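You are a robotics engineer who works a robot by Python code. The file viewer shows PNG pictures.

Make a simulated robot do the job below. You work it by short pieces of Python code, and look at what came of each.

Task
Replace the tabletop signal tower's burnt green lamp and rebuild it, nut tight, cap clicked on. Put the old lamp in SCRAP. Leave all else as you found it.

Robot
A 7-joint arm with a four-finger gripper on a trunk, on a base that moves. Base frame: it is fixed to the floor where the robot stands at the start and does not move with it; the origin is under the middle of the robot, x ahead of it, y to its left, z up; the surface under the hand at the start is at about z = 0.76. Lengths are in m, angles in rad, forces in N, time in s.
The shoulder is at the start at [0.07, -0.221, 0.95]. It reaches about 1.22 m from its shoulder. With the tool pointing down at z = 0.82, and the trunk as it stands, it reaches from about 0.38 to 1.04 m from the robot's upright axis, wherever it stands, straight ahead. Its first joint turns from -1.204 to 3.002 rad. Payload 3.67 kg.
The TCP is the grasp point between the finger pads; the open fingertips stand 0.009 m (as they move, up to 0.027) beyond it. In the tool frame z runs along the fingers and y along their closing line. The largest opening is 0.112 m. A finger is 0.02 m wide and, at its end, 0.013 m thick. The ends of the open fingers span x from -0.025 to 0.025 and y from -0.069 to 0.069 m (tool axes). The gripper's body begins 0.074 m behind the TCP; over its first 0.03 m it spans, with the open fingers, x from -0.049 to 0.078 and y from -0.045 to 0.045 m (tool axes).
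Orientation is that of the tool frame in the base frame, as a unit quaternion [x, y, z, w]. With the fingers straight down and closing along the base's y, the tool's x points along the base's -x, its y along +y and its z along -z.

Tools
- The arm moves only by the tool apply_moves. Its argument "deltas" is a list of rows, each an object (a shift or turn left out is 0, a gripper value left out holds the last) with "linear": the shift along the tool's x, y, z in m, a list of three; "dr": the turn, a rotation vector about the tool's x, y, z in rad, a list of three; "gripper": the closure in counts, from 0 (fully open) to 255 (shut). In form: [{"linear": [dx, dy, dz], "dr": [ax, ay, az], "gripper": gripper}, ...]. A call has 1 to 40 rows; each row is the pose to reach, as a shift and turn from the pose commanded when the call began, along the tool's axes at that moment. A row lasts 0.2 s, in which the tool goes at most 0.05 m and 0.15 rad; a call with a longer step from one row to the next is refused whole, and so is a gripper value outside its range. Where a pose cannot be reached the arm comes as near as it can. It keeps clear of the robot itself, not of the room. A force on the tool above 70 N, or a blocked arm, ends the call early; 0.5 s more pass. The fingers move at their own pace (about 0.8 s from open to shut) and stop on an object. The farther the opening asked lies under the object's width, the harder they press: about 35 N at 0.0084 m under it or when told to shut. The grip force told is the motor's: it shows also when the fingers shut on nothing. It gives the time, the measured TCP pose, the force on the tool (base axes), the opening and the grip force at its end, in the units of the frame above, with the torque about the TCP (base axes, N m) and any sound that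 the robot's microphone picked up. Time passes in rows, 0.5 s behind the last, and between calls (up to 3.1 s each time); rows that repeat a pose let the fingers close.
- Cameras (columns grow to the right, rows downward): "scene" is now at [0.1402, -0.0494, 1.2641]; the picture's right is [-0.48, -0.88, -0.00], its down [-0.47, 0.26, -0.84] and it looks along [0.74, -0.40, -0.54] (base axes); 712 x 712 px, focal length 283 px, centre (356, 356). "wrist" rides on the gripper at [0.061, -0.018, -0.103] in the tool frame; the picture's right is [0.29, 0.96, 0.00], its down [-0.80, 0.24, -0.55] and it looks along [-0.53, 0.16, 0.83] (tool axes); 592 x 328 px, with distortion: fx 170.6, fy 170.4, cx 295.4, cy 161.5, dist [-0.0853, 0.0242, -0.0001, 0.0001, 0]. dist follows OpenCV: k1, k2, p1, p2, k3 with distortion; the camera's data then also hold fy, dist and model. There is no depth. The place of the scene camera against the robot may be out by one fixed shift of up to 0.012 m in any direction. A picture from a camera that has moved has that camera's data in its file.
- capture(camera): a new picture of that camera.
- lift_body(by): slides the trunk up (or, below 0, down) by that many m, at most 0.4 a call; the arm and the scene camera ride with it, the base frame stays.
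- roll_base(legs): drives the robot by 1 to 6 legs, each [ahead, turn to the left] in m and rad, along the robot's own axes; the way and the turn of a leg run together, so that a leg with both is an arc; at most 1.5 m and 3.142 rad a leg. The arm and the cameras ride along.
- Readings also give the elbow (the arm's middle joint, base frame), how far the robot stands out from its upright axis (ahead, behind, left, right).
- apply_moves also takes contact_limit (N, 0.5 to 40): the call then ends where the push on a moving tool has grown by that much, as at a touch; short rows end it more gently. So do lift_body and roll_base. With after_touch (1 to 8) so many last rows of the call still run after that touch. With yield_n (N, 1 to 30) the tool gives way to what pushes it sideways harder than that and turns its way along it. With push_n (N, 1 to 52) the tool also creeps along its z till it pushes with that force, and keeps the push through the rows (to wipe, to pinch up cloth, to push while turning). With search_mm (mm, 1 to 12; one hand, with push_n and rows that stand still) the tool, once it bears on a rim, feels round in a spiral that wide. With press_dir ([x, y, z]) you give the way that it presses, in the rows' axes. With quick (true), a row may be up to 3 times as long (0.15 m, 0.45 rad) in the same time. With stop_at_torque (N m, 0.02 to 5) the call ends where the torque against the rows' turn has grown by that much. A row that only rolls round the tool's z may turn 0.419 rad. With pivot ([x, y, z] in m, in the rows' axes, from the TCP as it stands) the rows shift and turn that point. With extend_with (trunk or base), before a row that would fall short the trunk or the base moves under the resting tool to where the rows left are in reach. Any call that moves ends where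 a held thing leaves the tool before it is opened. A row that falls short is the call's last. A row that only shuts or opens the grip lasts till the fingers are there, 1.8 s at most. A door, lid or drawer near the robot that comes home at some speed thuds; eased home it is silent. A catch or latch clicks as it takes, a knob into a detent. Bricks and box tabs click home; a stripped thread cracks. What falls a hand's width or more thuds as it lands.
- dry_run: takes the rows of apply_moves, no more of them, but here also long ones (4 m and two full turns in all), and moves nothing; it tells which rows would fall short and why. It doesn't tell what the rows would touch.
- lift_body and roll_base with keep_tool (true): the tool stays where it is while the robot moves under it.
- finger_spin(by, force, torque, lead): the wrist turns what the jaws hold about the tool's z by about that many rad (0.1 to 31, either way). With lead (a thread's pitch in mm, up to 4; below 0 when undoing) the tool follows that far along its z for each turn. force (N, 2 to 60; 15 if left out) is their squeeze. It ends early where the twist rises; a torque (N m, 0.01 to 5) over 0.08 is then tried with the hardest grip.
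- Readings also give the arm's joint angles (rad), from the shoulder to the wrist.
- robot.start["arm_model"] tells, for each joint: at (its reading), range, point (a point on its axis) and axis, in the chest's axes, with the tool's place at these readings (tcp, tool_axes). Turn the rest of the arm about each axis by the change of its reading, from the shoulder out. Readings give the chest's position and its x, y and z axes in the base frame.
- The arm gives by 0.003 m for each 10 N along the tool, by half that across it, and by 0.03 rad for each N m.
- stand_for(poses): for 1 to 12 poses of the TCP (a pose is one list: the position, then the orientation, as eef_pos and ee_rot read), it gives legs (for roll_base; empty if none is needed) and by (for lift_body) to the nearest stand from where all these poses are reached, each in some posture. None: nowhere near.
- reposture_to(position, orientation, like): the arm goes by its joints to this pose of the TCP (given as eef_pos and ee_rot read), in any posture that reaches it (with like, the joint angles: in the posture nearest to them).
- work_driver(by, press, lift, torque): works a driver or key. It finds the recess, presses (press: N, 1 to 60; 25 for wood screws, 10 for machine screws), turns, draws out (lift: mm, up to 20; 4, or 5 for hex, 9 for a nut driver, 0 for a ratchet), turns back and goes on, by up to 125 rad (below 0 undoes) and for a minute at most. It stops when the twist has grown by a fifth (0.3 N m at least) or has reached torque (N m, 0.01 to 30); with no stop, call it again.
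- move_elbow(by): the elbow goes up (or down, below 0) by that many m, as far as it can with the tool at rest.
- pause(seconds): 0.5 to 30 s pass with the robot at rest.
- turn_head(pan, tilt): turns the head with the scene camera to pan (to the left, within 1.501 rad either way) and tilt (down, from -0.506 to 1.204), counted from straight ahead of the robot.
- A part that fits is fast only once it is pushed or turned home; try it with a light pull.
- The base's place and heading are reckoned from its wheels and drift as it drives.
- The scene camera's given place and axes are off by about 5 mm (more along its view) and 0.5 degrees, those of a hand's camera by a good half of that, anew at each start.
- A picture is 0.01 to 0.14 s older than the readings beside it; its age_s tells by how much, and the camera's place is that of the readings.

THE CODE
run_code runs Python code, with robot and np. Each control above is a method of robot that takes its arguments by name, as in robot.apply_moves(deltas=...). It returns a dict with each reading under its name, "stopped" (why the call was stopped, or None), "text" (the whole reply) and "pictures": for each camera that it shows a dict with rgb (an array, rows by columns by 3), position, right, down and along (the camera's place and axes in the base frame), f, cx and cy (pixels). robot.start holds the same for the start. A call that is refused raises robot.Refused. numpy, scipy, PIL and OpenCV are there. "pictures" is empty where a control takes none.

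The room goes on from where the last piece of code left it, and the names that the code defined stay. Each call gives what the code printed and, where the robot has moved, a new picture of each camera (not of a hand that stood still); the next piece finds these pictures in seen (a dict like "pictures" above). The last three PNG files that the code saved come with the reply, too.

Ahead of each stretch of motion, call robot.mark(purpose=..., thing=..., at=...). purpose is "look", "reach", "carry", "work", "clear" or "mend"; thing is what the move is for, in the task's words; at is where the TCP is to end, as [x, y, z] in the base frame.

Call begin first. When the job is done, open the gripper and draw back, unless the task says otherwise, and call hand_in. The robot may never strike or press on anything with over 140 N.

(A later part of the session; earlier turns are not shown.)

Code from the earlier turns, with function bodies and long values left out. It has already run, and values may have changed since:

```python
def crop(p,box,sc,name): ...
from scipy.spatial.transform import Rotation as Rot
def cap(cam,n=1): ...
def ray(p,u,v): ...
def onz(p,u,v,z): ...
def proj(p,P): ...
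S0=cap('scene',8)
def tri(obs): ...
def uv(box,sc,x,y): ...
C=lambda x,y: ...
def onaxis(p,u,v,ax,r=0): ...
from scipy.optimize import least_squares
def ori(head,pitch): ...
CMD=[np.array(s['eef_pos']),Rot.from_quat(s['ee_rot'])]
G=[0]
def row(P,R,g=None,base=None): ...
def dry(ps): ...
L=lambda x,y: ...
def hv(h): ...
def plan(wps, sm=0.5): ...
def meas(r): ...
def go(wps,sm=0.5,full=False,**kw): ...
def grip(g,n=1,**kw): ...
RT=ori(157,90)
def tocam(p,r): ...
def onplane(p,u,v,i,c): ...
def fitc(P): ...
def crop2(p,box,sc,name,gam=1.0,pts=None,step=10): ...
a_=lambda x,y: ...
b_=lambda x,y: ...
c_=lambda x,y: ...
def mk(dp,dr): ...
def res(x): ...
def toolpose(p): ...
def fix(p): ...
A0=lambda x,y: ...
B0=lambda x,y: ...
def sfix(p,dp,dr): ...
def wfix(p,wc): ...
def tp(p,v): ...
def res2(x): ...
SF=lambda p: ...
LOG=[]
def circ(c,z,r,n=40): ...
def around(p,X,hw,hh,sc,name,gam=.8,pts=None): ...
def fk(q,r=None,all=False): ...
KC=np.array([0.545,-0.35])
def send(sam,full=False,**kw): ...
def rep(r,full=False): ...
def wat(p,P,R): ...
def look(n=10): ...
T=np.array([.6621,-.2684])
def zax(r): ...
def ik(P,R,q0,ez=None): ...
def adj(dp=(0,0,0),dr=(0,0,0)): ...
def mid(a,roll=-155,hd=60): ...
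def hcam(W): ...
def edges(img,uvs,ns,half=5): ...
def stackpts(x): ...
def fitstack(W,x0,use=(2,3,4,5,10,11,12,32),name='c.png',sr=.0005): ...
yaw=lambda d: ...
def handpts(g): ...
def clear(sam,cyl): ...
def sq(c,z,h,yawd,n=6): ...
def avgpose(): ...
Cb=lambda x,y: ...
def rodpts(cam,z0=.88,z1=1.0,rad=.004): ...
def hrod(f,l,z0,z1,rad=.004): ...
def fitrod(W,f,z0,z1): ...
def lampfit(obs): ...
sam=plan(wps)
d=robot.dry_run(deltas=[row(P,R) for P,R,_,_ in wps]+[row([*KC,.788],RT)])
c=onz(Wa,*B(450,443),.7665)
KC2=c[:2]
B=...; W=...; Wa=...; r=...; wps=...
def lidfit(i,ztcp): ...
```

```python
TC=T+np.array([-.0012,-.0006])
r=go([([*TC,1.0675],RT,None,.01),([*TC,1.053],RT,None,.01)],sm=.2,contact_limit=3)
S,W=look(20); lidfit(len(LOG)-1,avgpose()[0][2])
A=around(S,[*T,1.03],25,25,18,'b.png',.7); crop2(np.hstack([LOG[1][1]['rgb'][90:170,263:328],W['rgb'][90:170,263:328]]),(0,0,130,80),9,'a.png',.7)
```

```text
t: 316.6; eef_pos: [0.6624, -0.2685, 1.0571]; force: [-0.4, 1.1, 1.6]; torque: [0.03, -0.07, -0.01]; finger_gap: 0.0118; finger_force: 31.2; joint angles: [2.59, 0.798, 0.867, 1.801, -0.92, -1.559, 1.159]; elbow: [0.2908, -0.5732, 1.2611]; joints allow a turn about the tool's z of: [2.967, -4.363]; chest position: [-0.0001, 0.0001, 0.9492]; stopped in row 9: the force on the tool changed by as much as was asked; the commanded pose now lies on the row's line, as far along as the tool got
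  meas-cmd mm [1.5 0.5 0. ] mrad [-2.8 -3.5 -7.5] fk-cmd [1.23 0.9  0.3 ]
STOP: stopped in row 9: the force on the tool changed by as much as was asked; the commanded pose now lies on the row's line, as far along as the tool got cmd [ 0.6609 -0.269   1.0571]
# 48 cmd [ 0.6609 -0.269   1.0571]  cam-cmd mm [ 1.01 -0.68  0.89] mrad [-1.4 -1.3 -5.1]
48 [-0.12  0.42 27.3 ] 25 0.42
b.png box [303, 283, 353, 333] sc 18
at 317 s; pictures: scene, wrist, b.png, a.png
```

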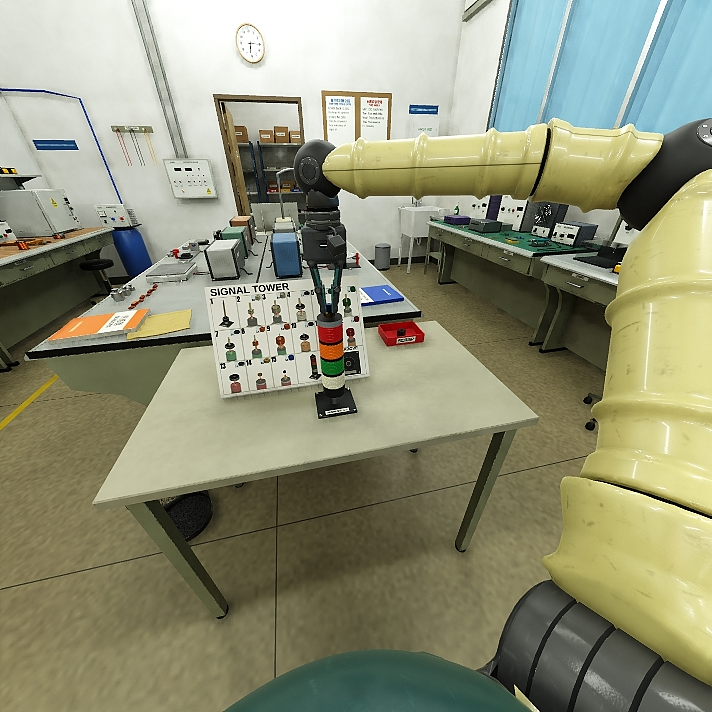

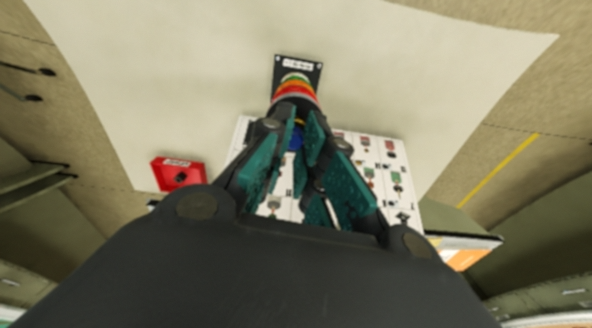

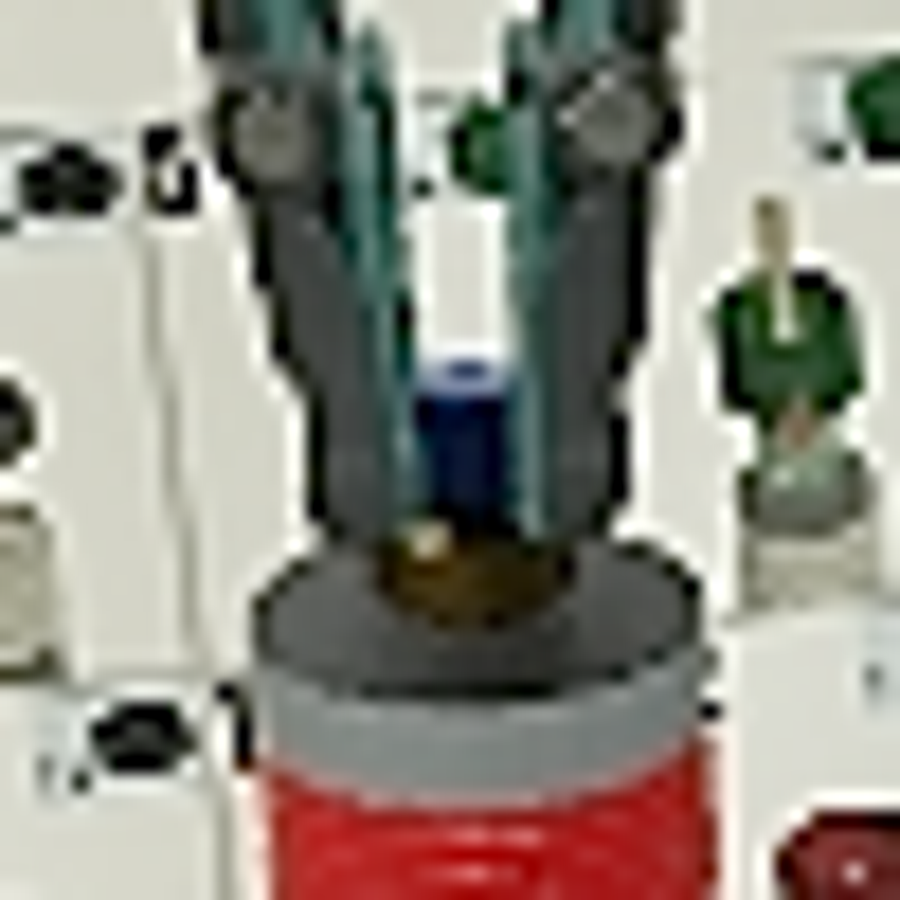

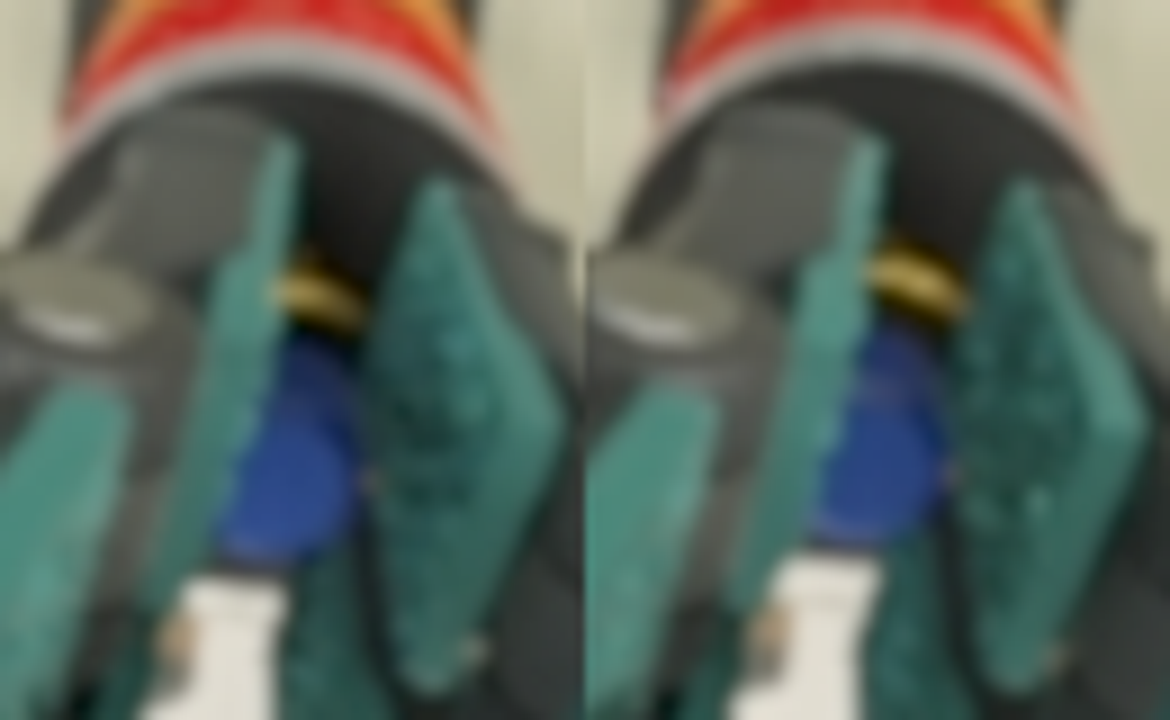

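```python
TC=TC+np.array([0,.0003])
robot.mark(purpose='work',thing='cap',at=[*TC,1.054])
r=go([([*TC,1.056],RT,None,.008),([*TC,1.047],RT,None,.008)],sm=.1,contact_limit=20)
S,W=look(20)
A=around(S,[*T,1.03],25,25,18,'b.png',.7); crop2(np.hstack([LOG[1][1]['rgb'][90:170,263:328],W['rgb'][90:170,263:328]]),(0,0,130,80),9,'a.png',.7)
```

```text
t: 318.1; eef_pos: [0.6618, -0.2678, 1.0559]; force: [0.3, -4.1, 19.0]; torque: [-0.15, -0.01, 0.03]; finger_gap: 0.0118; finger_force: 31.7; joint angles: [2.59, 0.796, 0.864, 1.805, -0.923, -1.553, 1.161]; elbow: [0.2916, -0.5709, 1.2644]; joints allow a turn about the tool's z of: [2.967, -4.363]; chest position: [-0.0012, -0.0002, 0.9505]; heard: snap
  meas-cmd mm [0.9 0.9 8.9] mrad [-5.1 -5.1 -5.5] fk-cmd [ 0.22  1.25 10.11]
# 49 cmd [ 0.6609 -0.2687  1.047 ]  cam-cmd mm [0.9  0.23 8.62] mrad [-3.4 -6.2 -6.5]
b.png box [303, 283, 353, 333] sc 18
at 318 s; pictures: scene, wrist, b.png, a.png
```

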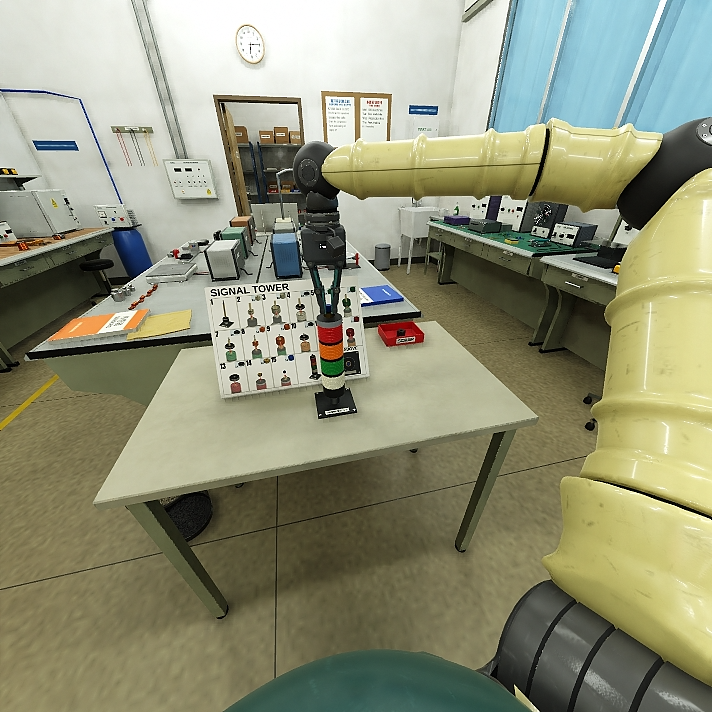

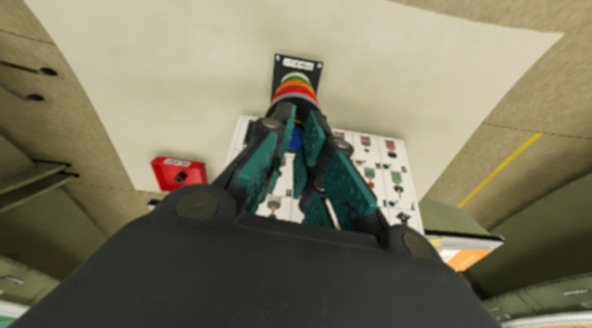

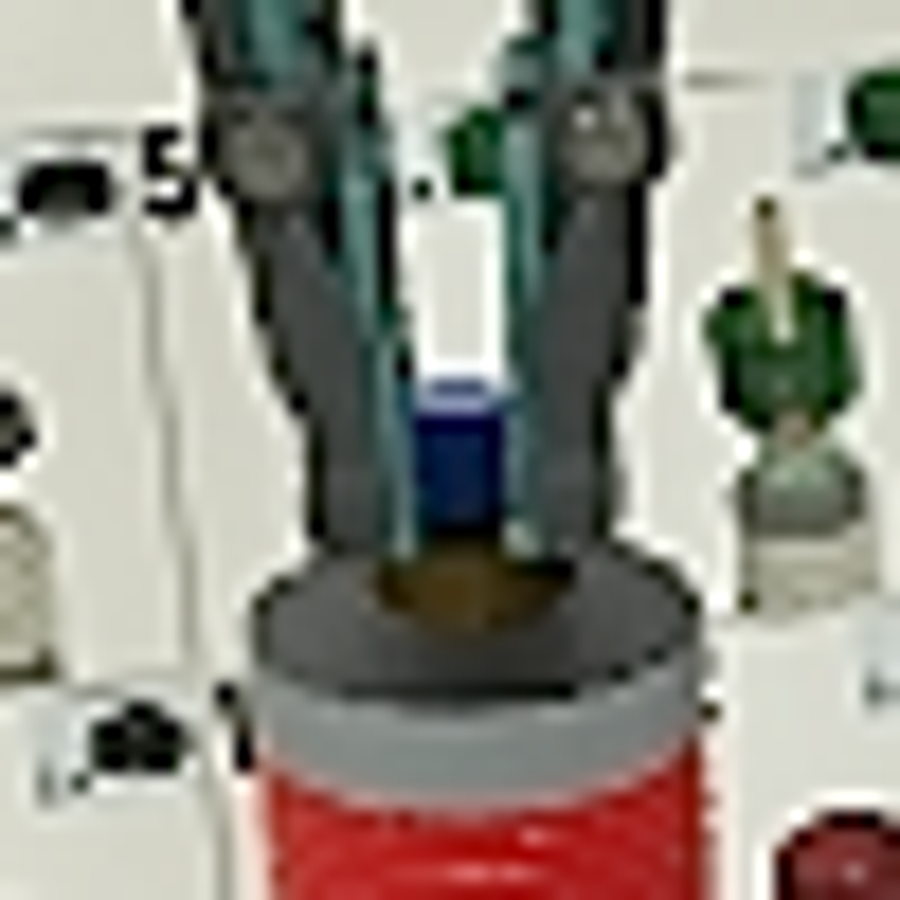

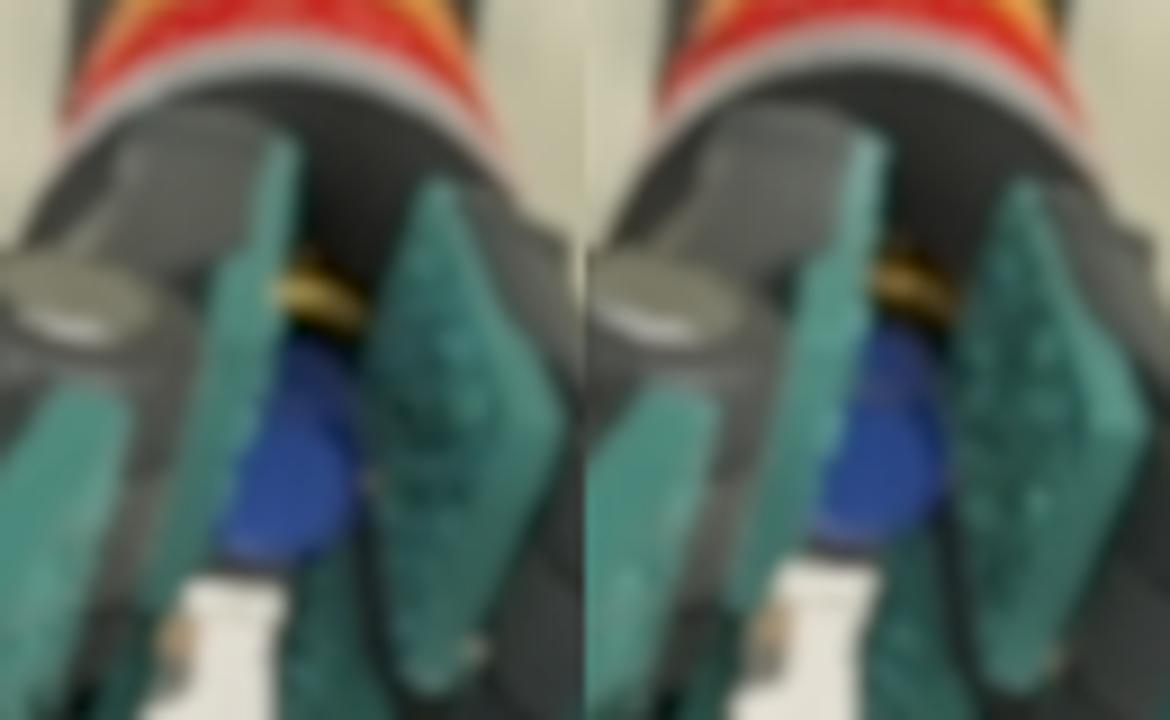

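```python
r=send([(np.r_[TC,z],RT,250) for z in (1.050,1.0535,1.056,1.0568,1.0568,1.0568,1.0568)])
S,W=look(20)
A=around(S,[*T,1.03],25,25,18,'b.png',.7)
```

```text
t: 319.6; eef_pos: [0.6619, -0.268, 1.0558]; force: [2.7, 1.4, -0.8]; mean force: [1.88, 0.92, -0.92]; torque: [-0.03, 0.0, 0.01]; finger_gap: 0.0118; finger_force: 30.8; joint angles: [2.594, 0.794, 0.86, 1.805, -0.918, -1.555, 1.159]; elbow: [0.2891, -0.5714, 1.2633]; joints allow a turn about the tool's z of: [2.967, -4.363]; chest position: [0.0003, -0.0009, 0.9494]
  meas-cmd mm [ 1.   0.7 -1. ] mrad [-3.9  0.8 -5.5] fk-cmd [ 0.68  0.76 -0.98]
# 50 cmd [ 0.6609 -0.2687  1.0568]  cam-cmd mm [-0.46 -0.04 -0.55] mrad [-4.1  1.2 -6.5]
b.png box [303, 283, 353, 333] sc 18
at 320 s; pictures: scene, wrist, b.png
```

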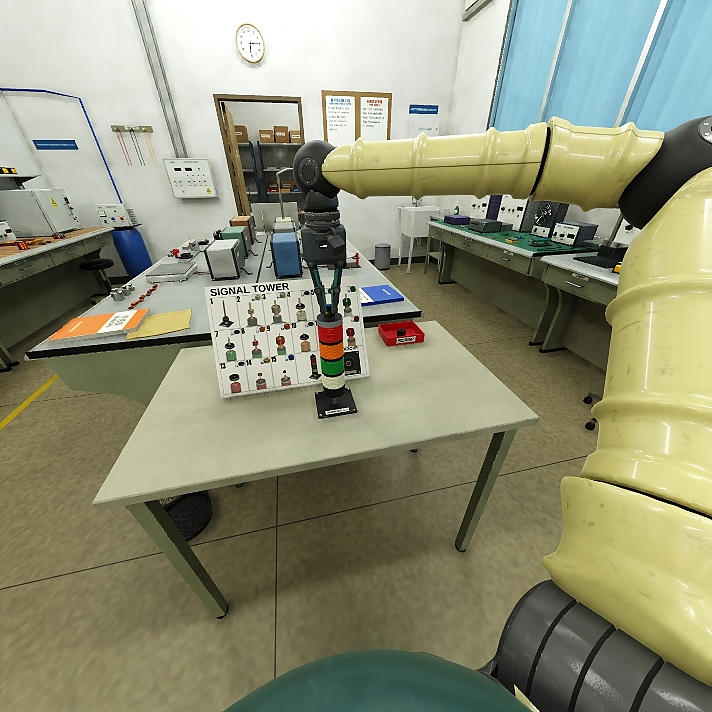

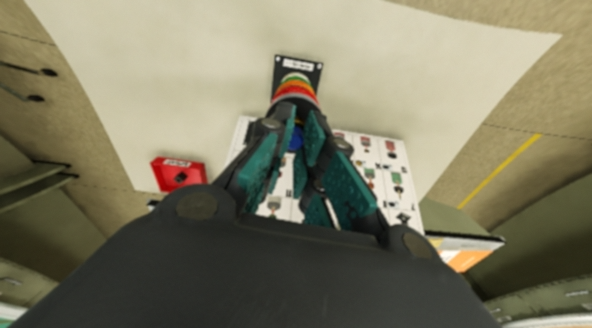

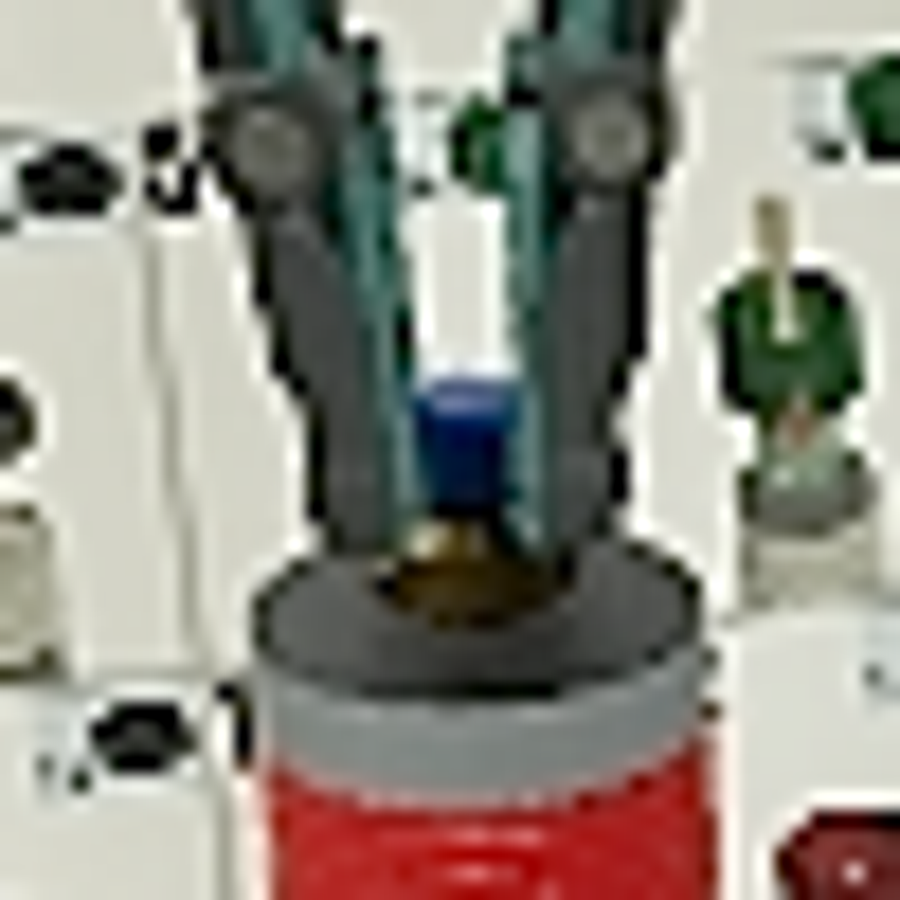

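```python
robot.mark(purpose='clear',thing='cap',at=[.60,-.36,1.15])
r=send([(CMD[0],RT,g) for g in (215,170)])
r=go([([*TC,1.09],RT,110,.1),([.60,-.36,1.15],RT,0,.18)])
S,W=look(10); Sf=cap('scene',8)
crop2(np.hstack([S0['rgb'][295:425,300:370],Sf['rgb'][295:425,300:370]]),(0,0,140,130),8,'a.png',.9)
crop2(np.vstack([S0['rgb'][270:440,190:545],Sf['rgb'][270:440,190:545]]),(0,0,355,340),3,'b.png',.9)
```

```text
t: 320.8; eef_pos: [0.6628, -0.2685, 1.0563]; force: [0.6, 0.0, 0.0]; mean force: [0.59, 0.35, 0.0]; torque: [-0.01, 0.01, -0.04]; finger_gap: 0.0372; finger_force: 0.1; joint angles: [2.595, 0.794, 0.859, 1.803, -0.916, -1.555, 1.157]; elbow: [0.2891, -0.5714, 1.2633]; joints allow a turn about the tool's z of: [2.967, -4.363]; chest position: [0.0001, -0.001, 0.9495]
  meas-cmd mm [ 1.9  0.2 -0.5] mrad [-3.9  0.8 -5.5] fk-cmd [0.74 0.19 0.09]
t: 322.8; eef_pos: [0.6002, -0.3593, 1.1494]; force: [0.0, -0.2, 1.2]; torque: [0.03, -0.06, -0.02]; finger_gap: 0.1118; finger_force: 0.0; joint angles: [2.759, 0.93, 0.864, 1.77, -0.904, -1.78, 1.073]; elbow: [0.2181, -0.6218, 1.2502]; joints allow a turn about the tool's z of: [2.094, -4.189]; chest position: [-0.0001, -0.0012, 0.9497]
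  meas-cmd mm [ 0.2  0.7 -0.6] mrad [-2.4 -1.6 -5.5] fk-cmd [ 0.    1.56 -0.07]
# 51 cmd [ 0.6  -0.36  1.15]  cam-cmd mm [-0.59  1.22 -0.1 ] mrad [-1.3 -1.5 -6.9]
at 323 s; pictures: scene, wrist, a.png, b.png
```

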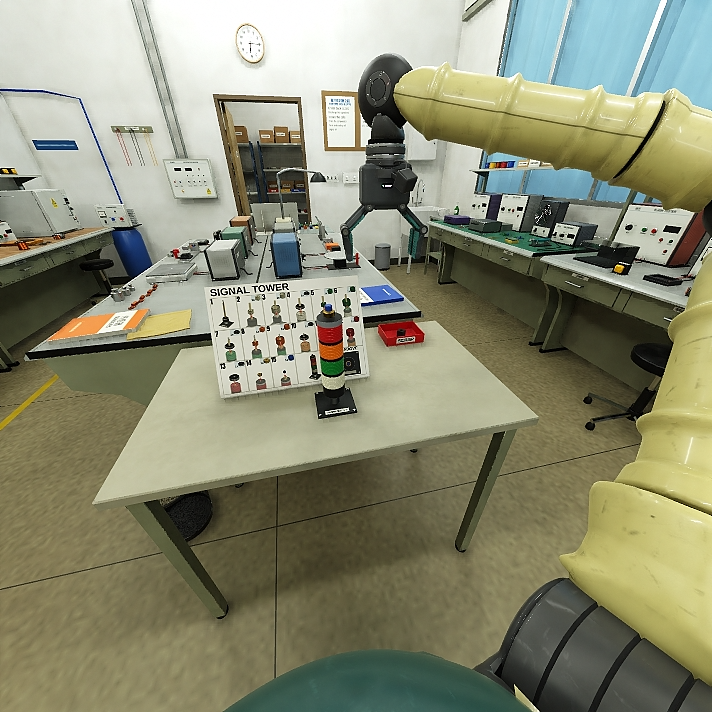

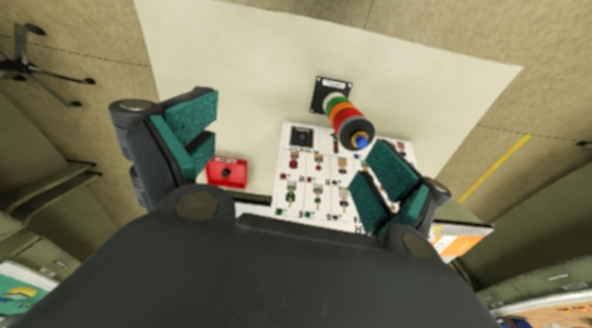

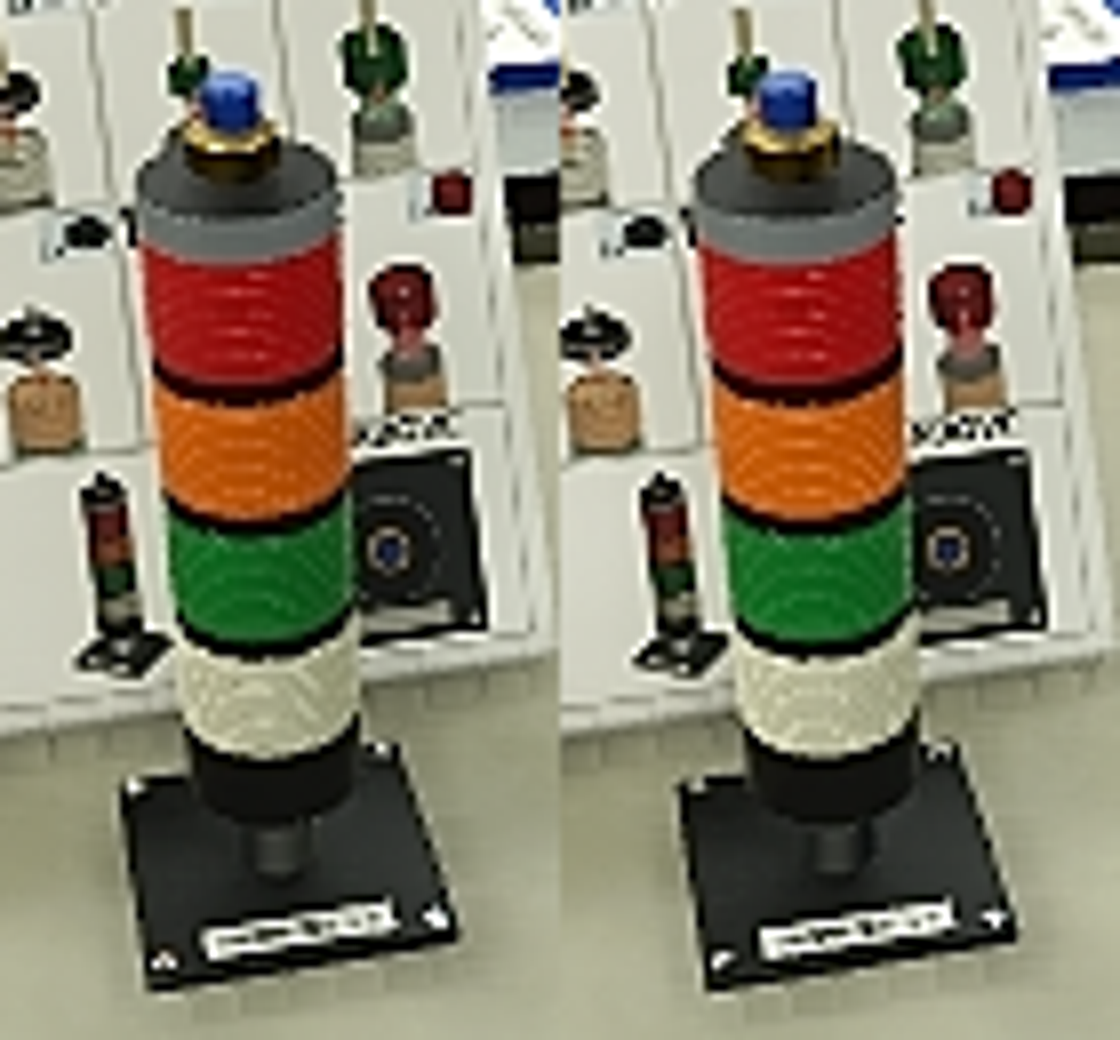

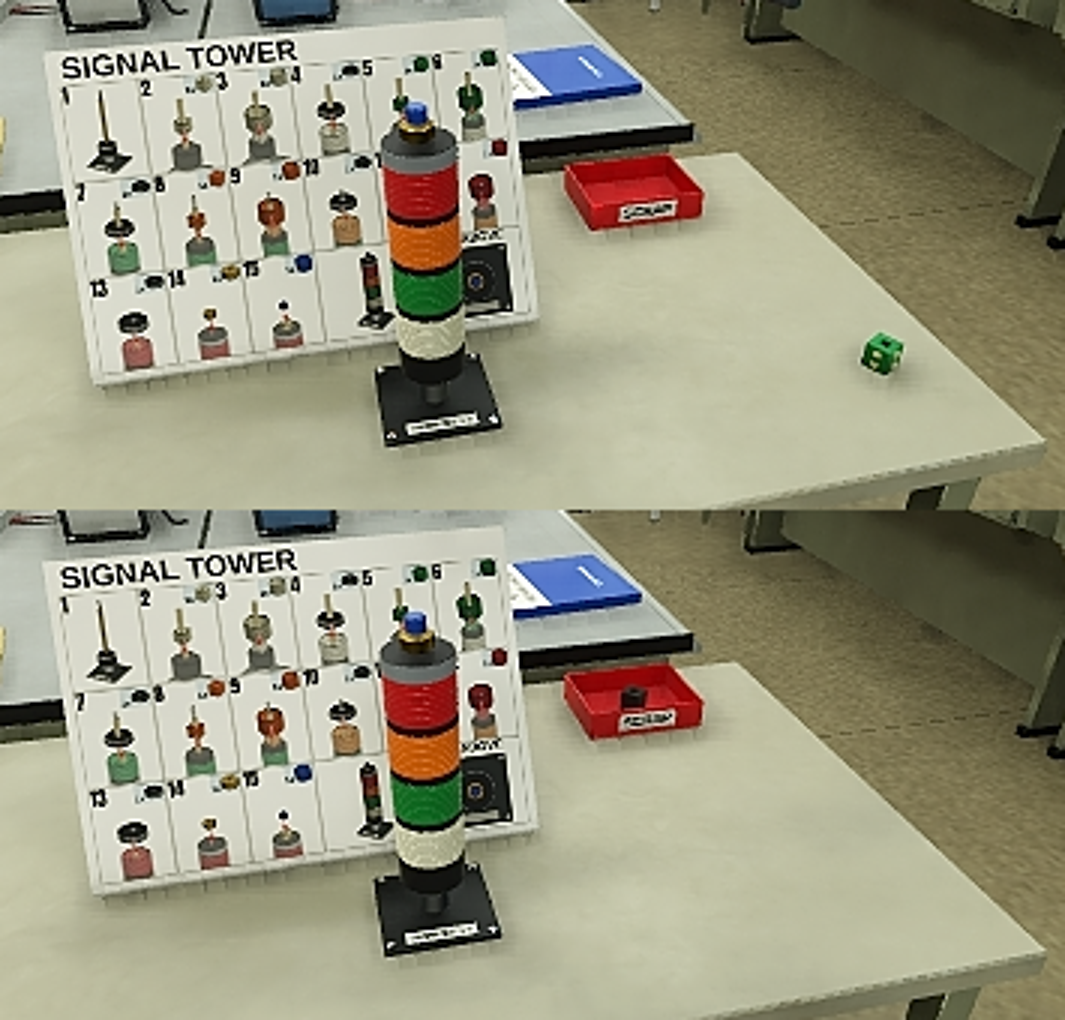

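Request:
hand_in()

```text
Handed in.
```

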